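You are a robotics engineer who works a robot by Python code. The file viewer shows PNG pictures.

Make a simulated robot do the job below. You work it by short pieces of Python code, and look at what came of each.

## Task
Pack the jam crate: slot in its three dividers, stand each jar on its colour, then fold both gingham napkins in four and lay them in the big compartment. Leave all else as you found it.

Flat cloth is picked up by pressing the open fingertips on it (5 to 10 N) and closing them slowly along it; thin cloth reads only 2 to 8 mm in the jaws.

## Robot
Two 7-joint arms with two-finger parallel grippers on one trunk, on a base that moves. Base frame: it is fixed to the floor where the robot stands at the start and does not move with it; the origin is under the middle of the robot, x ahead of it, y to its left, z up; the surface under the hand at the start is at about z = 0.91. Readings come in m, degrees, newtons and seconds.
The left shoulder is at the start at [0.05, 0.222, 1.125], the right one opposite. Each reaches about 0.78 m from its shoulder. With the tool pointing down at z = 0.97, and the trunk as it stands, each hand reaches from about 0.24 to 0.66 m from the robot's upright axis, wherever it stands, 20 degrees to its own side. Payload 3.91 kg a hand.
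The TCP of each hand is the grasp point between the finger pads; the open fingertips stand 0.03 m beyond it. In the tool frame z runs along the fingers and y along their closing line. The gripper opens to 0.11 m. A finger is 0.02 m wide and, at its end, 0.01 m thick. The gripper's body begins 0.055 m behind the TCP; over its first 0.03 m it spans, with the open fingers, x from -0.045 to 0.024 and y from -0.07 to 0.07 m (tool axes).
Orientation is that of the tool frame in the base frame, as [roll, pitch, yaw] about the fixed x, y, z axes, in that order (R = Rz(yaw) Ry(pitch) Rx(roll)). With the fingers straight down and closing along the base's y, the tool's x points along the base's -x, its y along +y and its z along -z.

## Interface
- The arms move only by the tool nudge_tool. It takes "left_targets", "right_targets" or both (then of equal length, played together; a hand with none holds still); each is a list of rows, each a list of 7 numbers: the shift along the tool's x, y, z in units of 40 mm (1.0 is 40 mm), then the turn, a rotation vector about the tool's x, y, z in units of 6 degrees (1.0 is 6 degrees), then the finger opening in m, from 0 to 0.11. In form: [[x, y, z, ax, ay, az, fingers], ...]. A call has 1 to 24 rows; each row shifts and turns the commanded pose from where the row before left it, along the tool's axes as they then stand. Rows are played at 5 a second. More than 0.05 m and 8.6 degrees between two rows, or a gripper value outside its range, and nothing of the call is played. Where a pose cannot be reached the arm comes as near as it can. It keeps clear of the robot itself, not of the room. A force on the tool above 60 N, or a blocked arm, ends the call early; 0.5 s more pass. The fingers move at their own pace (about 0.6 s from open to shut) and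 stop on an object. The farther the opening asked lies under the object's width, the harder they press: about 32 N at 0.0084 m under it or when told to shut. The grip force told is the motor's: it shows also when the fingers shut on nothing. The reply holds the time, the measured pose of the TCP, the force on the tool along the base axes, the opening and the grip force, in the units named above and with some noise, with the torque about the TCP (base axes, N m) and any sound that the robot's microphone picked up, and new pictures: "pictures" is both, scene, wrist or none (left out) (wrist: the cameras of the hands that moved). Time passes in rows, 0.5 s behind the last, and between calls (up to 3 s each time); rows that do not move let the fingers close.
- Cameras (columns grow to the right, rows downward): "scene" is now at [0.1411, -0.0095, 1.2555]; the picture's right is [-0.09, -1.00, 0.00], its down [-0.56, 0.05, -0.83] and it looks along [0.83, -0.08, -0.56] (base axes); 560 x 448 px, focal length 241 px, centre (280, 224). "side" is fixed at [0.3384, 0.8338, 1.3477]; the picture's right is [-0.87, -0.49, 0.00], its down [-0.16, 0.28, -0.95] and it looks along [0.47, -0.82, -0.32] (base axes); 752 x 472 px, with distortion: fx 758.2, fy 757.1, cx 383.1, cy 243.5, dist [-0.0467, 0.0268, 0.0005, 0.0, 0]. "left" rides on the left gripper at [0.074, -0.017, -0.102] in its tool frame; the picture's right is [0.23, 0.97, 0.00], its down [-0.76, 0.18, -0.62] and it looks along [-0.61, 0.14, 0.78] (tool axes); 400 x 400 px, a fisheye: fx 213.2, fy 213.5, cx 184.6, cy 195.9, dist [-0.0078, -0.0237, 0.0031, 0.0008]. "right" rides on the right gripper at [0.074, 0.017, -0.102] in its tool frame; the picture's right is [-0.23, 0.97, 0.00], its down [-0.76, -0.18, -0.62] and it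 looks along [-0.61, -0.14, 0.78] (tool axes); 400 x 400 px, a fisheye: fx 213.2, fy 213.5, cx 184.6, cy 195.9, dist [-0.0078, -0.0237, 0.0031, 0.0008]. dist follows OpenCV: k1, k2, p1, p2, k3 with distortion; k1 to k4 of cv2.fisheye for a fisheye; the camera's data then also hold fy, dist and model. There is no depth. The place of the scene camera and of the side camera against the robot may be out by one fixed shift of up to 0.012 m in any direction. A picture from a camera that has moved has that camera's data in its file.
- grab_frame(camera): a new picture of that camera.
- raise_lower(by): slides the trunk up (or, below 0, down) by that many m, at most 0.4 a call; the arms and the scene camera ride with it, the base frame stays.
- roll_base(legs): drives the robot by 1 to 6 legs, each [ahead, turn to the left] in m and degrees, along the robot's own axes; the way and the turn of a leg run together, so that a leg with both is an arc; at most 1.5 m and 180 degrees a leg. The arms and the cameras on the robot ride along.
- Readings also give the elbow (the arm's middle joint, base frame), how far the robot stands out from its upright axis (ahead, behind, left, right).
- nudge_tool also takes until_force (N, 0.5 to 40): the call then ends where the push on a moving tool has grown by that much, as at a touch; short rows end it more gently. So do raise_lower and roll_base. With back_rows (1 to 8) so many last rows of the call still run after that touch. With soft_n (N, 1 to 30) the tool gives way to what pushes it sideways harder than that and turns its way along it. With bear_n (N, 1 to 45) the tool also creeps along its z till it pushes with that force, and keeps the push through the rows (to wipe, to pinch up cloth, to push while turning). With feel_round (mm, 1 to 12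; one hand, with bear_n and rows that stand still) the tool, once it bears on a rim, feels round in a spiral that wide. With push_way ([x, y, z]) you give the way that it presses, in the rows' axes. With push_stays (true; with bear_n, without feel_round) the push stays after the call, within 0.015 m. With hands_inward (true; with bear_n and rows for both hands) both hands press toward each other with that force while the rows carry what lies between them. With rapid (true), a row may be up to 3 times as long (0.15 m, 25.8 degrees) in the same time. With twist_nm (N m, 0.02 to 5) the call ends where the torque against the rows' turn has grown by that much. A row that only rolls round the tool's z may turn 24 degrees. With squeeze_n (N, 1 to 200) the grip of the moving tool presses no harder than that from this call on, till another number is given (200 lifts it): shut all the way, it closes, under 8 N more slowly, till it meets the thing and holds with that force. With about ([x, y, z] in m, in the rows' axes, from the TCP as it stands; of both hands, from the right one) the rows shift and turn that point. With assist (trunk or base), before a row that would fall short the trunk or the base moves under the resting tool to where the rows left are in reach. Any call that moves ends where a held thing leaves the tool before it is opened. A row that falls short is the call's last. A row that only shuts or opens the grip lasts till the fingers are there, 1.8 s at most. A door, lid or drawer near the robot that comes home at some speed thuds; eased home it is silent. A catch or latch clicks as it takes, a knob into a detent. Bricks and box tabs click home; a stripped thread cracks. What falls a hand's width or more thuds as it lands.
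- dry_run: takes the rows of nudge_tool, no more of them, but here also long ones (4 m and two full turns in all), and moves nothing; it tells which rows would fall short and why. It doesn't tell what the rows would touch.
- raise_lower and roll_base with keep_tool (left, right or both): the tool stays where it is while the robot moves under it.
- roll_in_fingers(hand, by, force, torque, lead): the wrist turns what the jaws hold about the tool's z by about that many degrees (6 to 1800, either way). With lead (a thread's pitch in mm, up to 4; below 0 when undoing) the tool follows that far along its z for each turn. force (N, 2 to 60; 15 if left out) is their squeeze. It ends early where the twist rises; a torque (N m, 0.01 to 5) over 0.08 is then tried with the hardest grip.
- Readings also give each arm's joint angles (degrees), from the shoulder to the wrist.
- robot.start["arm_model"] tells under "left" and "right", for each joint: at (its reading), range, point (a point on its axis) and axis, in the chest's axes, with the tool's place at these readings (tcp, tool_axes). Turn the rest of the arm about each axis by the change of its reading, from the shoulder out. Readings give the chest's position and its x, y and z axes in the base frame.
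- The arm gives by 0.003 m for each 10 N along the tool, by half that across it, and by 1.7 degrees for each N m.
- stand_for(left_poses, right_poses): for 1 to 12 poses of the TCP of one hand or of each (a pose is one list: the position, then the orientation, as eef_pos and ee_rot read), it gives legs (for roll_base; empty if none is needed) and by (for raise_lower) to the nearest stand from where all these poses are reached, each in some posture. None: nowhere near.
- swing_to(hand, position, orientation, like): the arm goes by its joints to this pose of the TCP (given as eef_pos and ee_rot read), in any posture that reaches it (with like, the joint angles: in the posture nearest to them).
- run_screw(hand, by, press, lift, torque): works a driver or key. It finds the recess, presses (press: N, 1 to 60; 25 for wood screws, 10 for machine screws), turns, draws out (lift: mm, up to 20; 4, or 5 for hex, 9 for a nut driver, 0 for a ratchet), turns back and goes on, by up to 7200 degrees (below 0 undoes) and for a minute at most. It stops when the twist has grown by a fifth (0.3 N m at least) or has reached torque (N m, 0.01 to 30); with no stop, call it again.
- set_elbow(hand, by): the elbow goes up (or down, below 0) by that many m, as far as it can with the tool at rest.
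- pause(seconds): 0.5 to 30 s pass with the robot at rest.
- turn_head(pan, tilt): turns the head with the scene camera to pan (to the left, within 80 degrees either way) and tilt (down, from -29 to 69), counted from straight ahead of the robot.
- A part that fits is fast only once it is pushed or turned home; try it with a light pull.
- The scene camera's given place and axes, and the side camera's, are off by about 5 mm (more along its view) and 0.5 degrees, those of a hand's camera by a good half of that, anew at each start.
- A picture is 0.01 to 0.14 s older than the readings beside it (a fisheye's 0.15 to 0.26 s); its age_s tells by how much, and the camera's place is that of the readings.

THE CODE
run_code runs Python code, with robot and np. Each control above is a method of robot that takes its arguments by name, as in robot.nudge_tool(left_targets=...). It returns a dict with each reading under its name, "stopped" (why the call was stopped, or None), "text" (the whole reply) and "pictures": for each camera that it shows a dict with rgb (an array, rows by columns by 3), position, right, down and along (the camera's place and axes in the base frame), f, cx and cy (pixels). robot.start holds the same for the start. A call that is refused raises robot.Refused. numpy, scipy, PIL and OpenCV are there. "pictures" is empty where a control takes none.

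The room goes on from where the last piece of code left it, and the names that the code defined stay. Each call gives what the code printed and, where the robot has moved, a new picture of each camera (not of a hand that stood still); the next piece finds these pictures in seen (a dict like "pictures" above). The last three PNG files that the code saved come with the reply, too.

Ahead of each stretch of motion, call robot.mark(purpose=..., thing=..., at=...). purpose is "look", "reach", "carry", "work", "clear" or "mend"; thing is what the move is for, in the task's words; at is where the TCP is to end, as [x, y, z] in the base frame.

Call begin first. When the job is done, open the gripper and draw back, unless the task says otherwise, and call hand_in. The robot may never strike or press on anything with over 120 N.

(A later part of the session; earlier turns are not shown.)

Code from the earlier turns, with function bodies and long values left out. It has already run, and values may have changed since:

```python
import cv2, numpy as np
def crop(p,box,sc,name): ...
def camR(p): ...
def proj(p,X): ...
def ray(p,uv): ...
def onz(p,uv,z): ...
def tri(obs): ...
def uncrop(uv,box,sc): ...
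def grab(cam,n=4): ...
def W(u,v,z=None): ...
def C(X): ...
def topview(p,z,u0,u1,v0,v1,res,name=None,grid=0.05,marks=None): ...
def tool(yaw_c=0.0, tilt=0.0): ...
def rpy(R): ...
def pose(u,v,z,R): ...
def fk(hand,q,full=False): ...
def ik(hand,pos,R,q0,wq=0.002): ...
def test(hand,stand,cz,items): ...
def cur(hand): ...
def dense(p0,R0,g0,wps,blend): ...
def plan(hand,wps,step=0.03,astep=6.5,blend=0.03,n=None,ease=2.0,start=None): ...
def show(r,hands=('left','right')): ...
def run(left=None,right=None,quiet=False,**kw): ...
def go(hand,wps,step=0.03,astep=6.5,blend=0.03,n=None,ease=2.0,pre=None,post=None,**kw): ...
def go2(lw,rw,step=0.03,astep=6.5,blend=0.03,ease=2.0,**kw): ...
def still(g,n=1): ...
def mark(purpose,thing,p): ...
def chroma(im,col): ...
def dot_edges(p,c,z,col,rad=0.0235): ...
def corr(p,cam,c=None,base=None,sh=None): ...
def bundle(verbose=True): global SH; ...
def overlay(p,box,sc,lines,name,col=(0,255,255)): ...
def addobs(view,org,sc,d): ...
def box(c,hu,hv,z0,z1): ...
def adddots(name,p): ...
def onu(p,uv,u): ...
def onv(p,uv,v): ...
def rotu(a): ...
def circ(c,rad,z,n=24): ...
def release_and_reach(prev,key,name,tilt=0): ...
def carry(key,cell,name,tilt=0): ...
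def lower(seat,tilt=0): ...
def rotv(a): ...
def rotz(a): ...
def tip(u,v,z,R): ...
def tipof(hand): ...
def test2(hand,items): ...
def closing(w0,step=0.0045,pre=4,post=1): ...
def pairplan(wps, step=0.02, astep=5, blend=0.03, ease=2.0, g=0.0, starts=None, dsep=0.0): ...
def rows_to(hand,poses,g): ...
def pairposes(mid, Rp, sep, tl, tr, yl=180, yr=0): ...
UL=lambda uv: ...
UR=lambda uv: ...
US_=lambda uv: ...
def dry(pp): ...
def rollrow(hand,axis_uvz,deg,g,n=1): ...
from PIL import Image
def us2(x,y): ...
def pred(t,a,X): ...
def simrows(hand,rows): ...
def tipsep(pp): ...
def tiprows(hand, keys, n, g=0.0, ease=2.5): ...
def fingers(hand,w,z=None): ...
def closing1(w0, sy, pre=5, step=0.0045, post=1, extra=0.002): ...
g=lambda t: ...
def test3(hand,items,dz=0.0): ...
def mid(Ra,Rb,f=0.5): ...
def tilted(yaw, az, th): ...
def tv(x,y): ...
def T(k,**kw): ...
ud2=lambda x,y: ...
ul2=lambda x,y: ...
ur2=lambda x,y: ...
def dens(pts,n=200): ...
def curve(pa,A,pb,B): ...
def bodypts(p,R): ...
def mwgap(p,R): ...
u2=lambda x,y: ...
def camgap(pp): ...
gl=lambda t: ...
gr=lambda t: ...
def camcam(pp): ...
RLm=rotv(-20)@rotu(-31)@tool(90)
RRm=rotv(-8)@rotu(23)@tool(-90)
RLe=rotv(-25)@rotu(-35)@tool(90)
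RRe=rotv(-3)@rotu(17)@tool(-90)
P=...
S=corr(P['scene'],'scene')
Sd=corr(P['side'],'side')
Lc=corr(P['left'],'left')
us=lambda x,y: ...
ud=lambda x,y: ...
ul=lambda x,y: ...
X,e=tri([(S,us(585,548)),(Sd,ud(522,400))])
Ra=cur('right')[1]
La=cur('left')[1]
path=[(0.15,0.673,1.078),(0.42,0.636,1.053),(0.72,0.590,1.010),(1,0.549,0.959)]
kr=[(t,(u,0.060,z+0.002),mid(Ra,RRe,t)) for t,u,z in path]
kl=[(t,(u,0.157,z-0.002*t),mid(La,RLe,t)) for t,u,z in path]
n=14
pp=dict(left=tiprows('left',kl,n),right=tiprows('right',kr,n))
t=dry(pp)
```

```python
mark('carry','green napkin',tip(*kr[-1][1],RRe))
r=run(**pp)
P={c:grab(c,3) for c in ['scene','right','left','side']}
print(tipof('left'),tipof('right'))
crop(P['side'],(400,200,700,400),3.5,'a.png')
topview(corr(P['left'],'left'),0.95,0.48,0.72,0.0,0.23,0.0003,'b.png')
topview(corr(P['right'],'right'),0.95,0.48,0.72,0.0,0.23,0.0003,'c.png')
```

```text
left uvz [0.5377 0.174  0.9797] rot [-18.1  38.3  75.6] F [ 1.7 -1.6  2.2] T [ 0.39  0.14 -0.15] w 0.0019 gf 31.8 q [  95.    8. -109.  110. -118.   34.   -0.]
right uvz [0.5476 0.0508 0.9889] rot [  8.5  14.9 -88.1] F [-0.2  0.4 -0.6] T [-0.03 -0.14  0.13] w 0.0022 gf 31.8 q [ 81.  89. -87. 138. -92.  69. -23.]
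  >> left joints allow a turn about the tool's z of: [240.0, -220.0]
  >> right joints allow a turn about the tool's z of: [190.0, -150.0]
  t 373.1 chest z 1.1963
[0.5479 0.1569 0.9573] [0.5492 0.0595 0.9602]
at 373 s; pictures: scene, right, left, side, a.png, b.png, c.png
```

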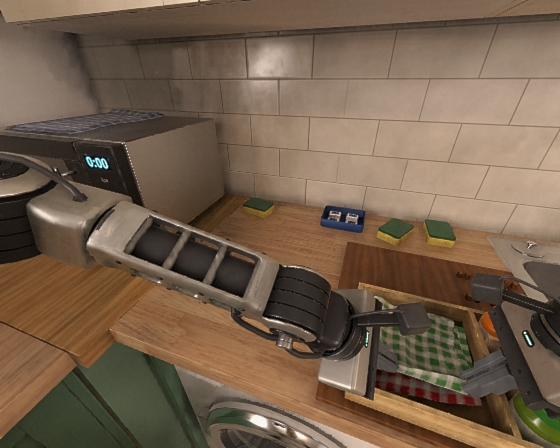

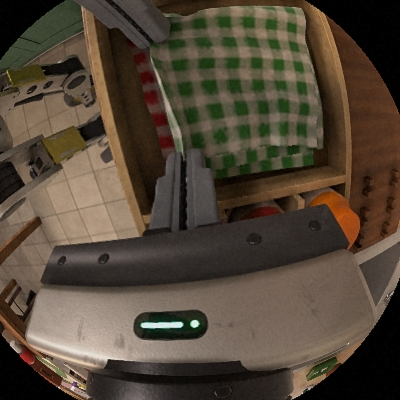

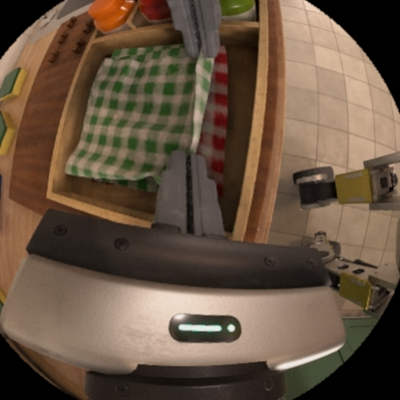

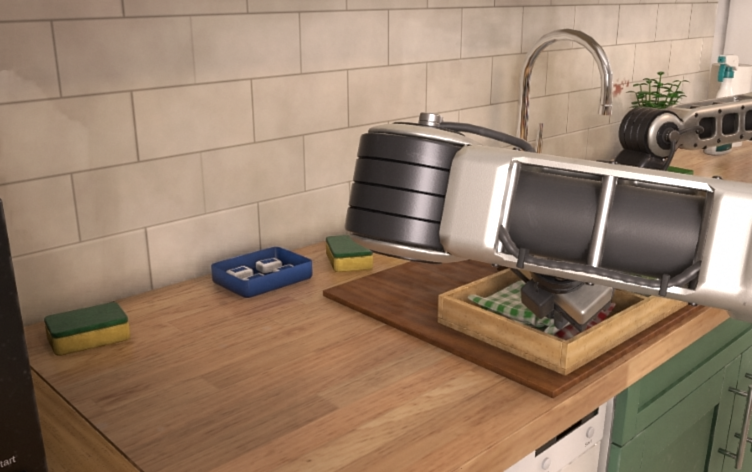

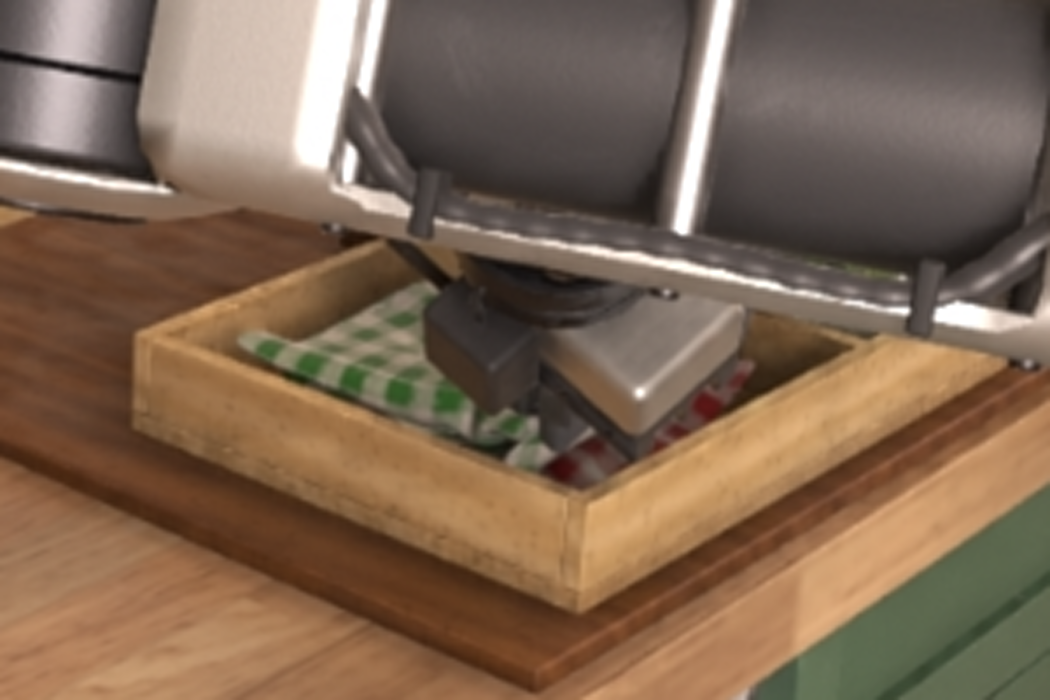

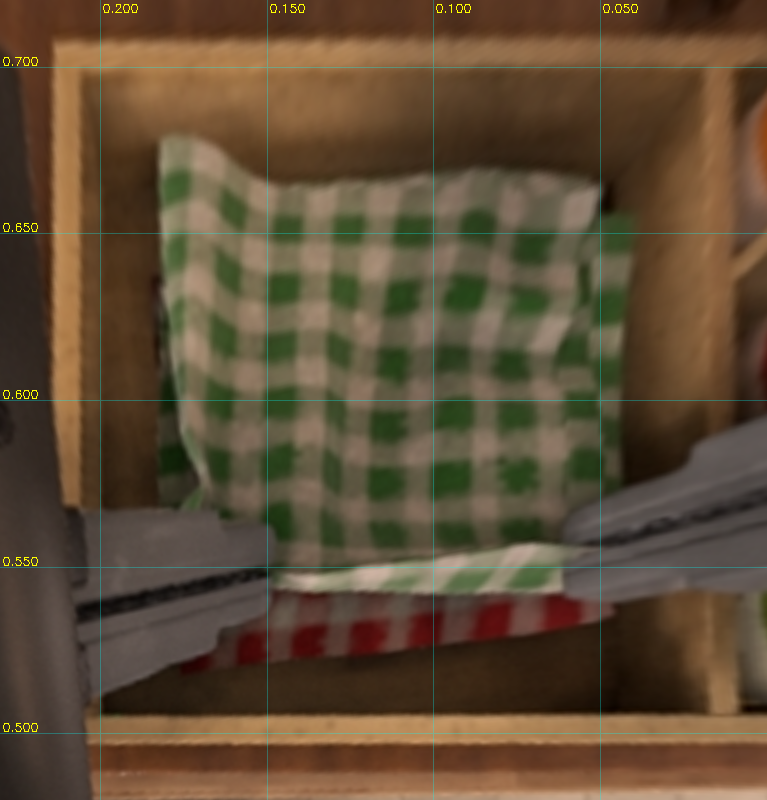

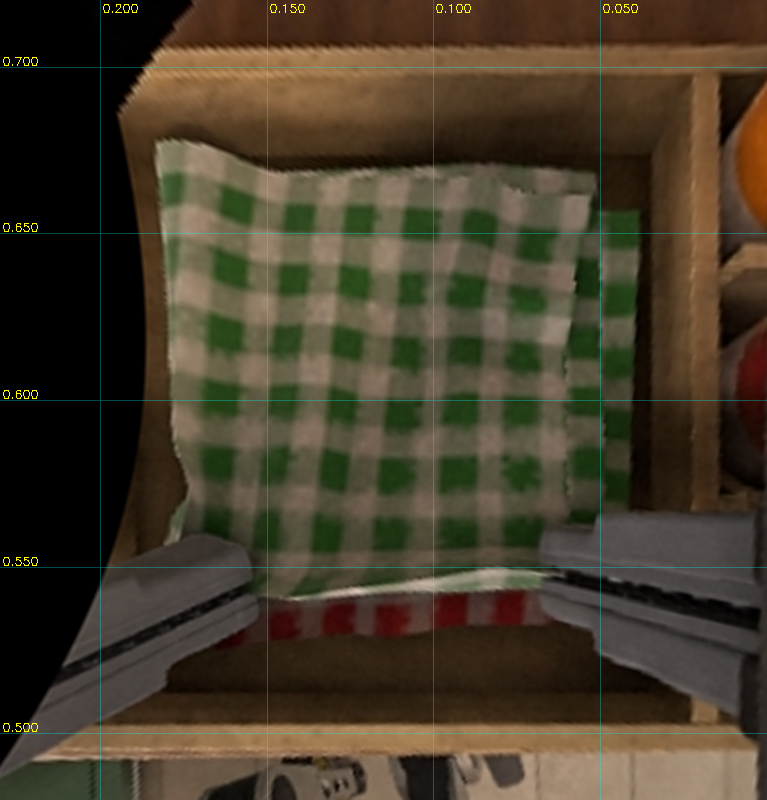

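```python
Ra=cur('right')[1]; La=cur('left')[1]
RLf=rotv(-15)@rotu(-20)@tool(90); RRf=rotv(-3)@rotu(15)@tool(-90)
kl=[(0.14,(0.547,0.157,0.957),La),(0.32,(0.533,0.158,0.966),La),(0.55,(0.53,0.18,1.015),La),(1,(0.55,0.33,1.12),RLf)]
kr=[(0.14,(0.548,0.060,0.960),Ra),(0.32,(0.536,0.059,0.971),Ra),(0.55,(0.541,0.05,1.025),Ra),(1,(0.585,-0.02,1.14),RRf)]
g=lambda t: 0.022 if t<0.55 else 0.08
n=16
pp=dict(left=tiprows('left',kl,n,g=g,ease=1.5),right=tiprows('right',kr,n,g=g,ease=1.5))
t=dry(pp); print(t)
if t.startswith('every'):
    mark('clear','green napkin',tip(*kl[-1][1],RLf))
    r=run(**pp)
    P={c:grab(c,5) for c in ['scene','right','left','side']}
    print(tipof('left'),tipof('right'))
    crop(P['scene'],(320,230,560,448),4,'a.png')
    crop(P['side'],(420,200,720,400),3.5,'b.png')
    topview(corr(P['right'],'right'),0.95,0.48,0.72,0.0,0.23,0.0003,'c.png')
```

```text
every row is in reach
left uvz [0.5423 0.3413 1.146 ] rot [-9.5 23.3 85.5] F [-0.  -2.3  0.3] T [ 0.48 -0.13  0.06] w 0.0797 gf 0.1 q [117.  31. -98. 108. -67.  64. -37.]
right uvz [ 0.5832 -0.029   1.1696] rot [  7.8  13.7 -88.7] F [ 0.8 -1.  -1.2] T [0.22 0.31 0.  ] w 0.0799 gf 0.2 q [ 97.  90. -64. 118. -66. 104. -35.]
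  >> left joints allow a turn about the tool's z of: [140.0, -250.0]
  >> right joints allow a turn about the tool's z of: [200.0, -130.0]
  t 377.2 chest z 1.1975
[0.5497 0.331  1.1188] [ 0.5848 -0.021   1.1407]
at 377 s; pictures: scene, right, left, side, a.png, b.png, c.png
```

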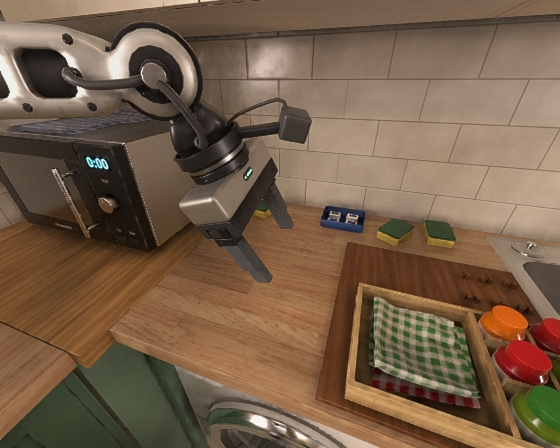

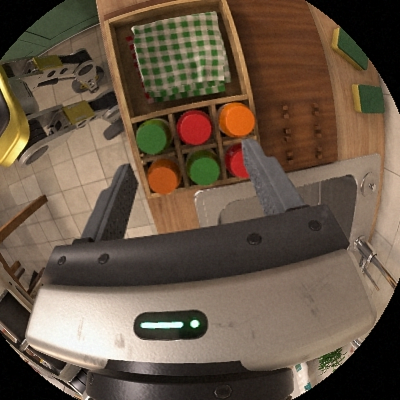

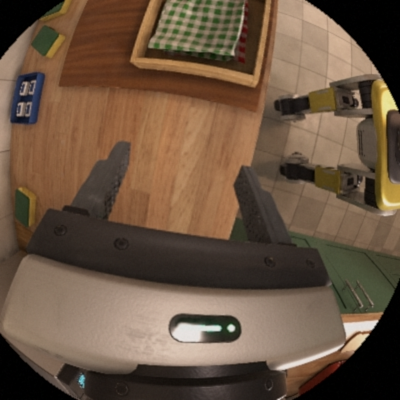

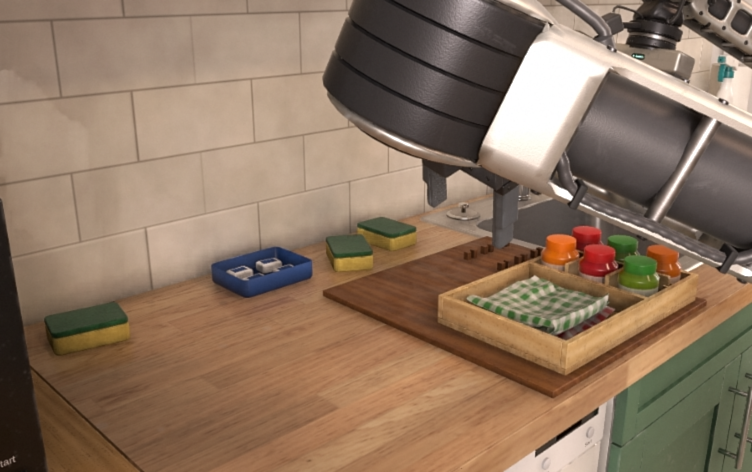

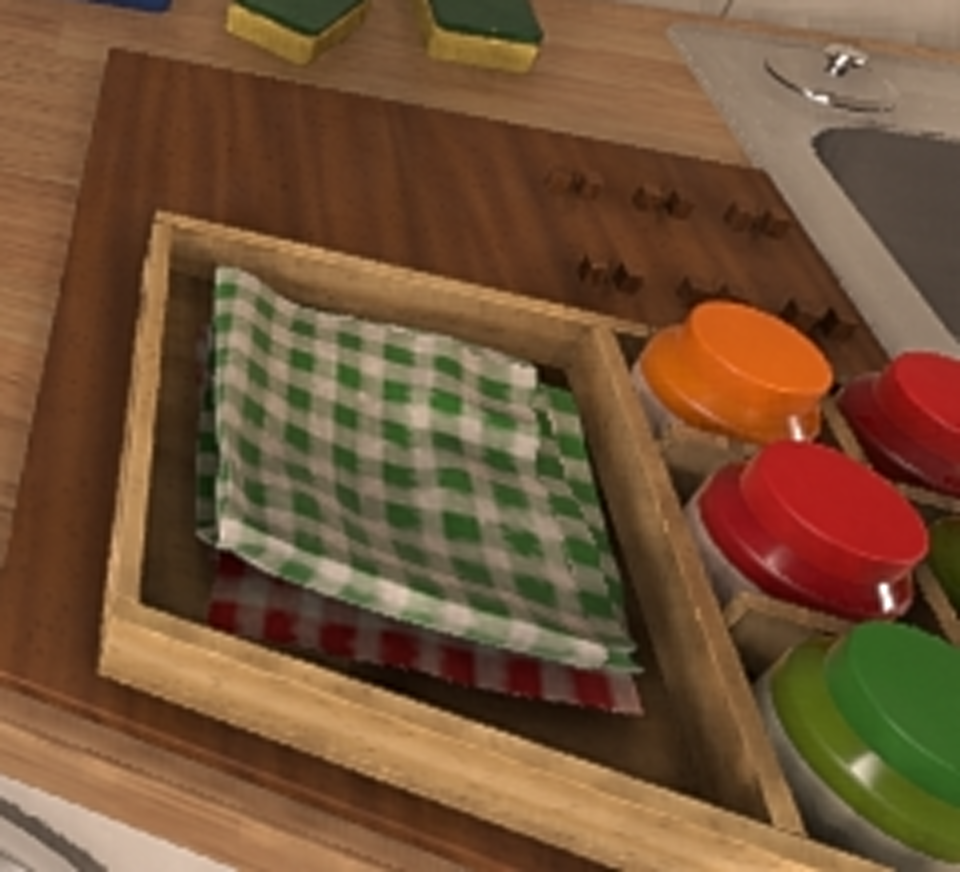

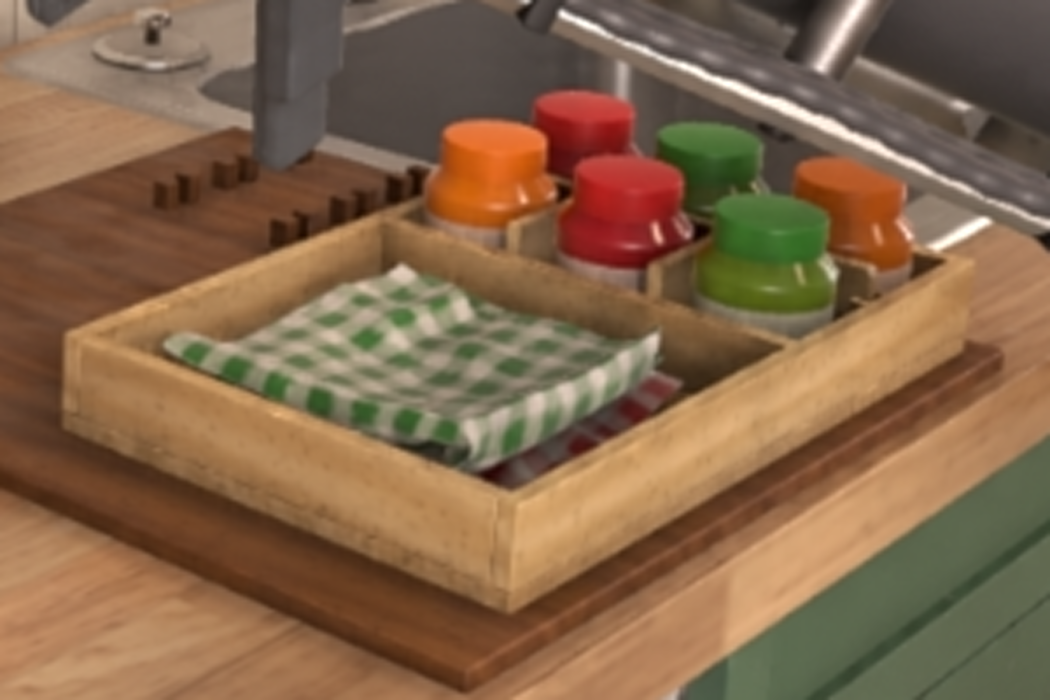

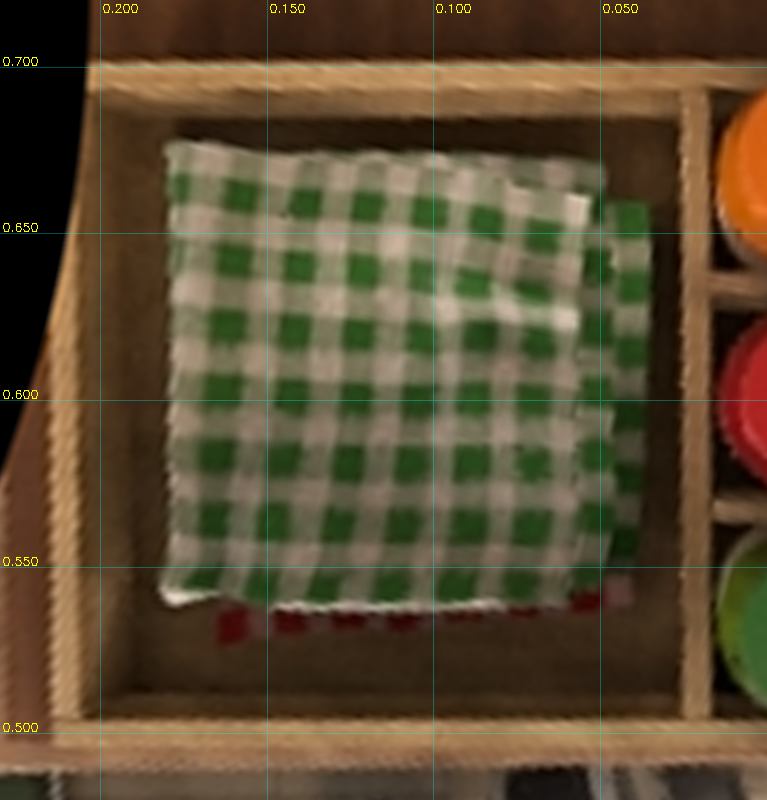

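```python
P={c:grab(c,6) for c in ['scene','right','side']}
crop(P['right'],(95,0,285,210),5,'a.png')
Image.fromarray(P['scene']['rgb']).resize((1120,896),Image.LANCZOS).save('b.png')
p0=robot.start['pictures'].get('side')
if p0 is not None:
    Image.fromarray(np.vstack([p0['rgb'],P['side']['rgb']])).save('c.png')
```

```text
at 377 s; pictures: a.png, b.png, c.png
```

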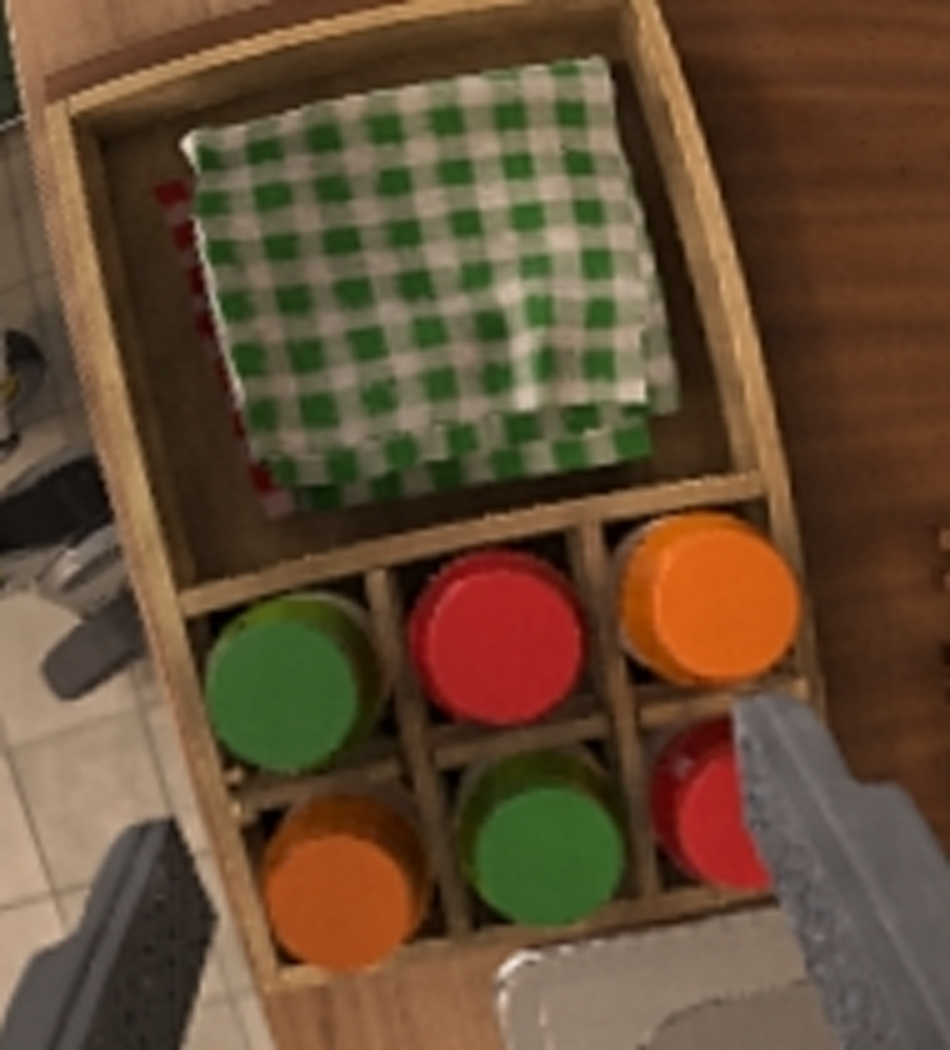

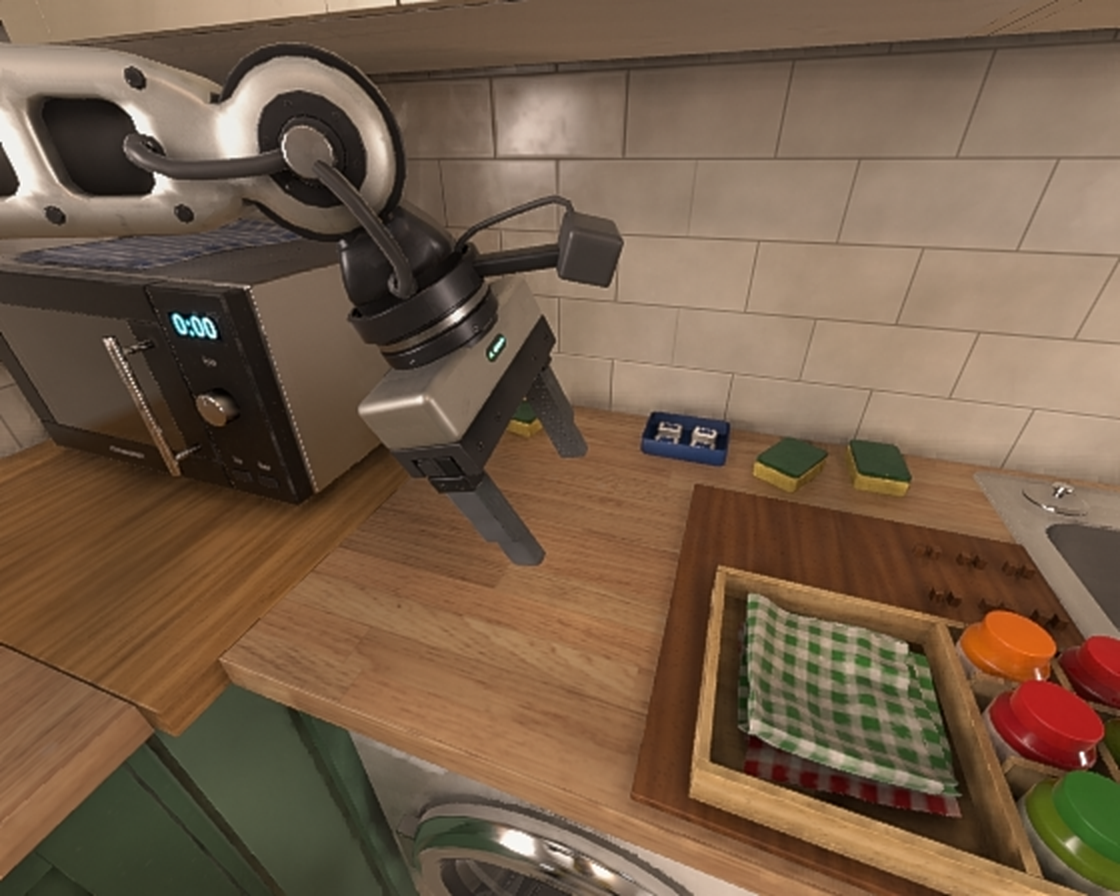

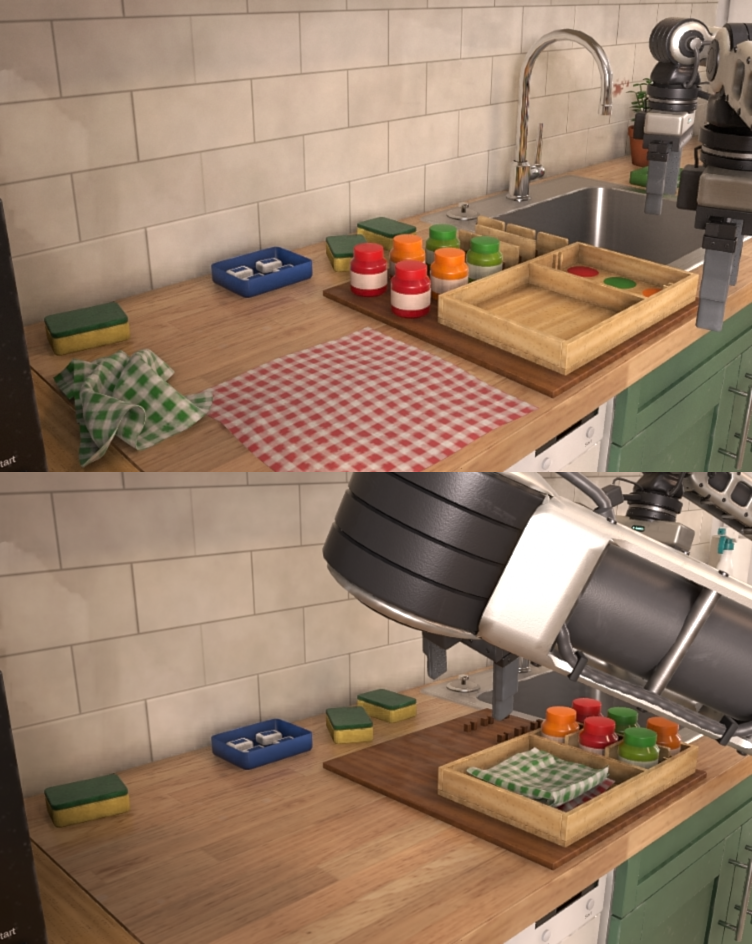

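Request:
hand_in()

```text
Handed in.
```

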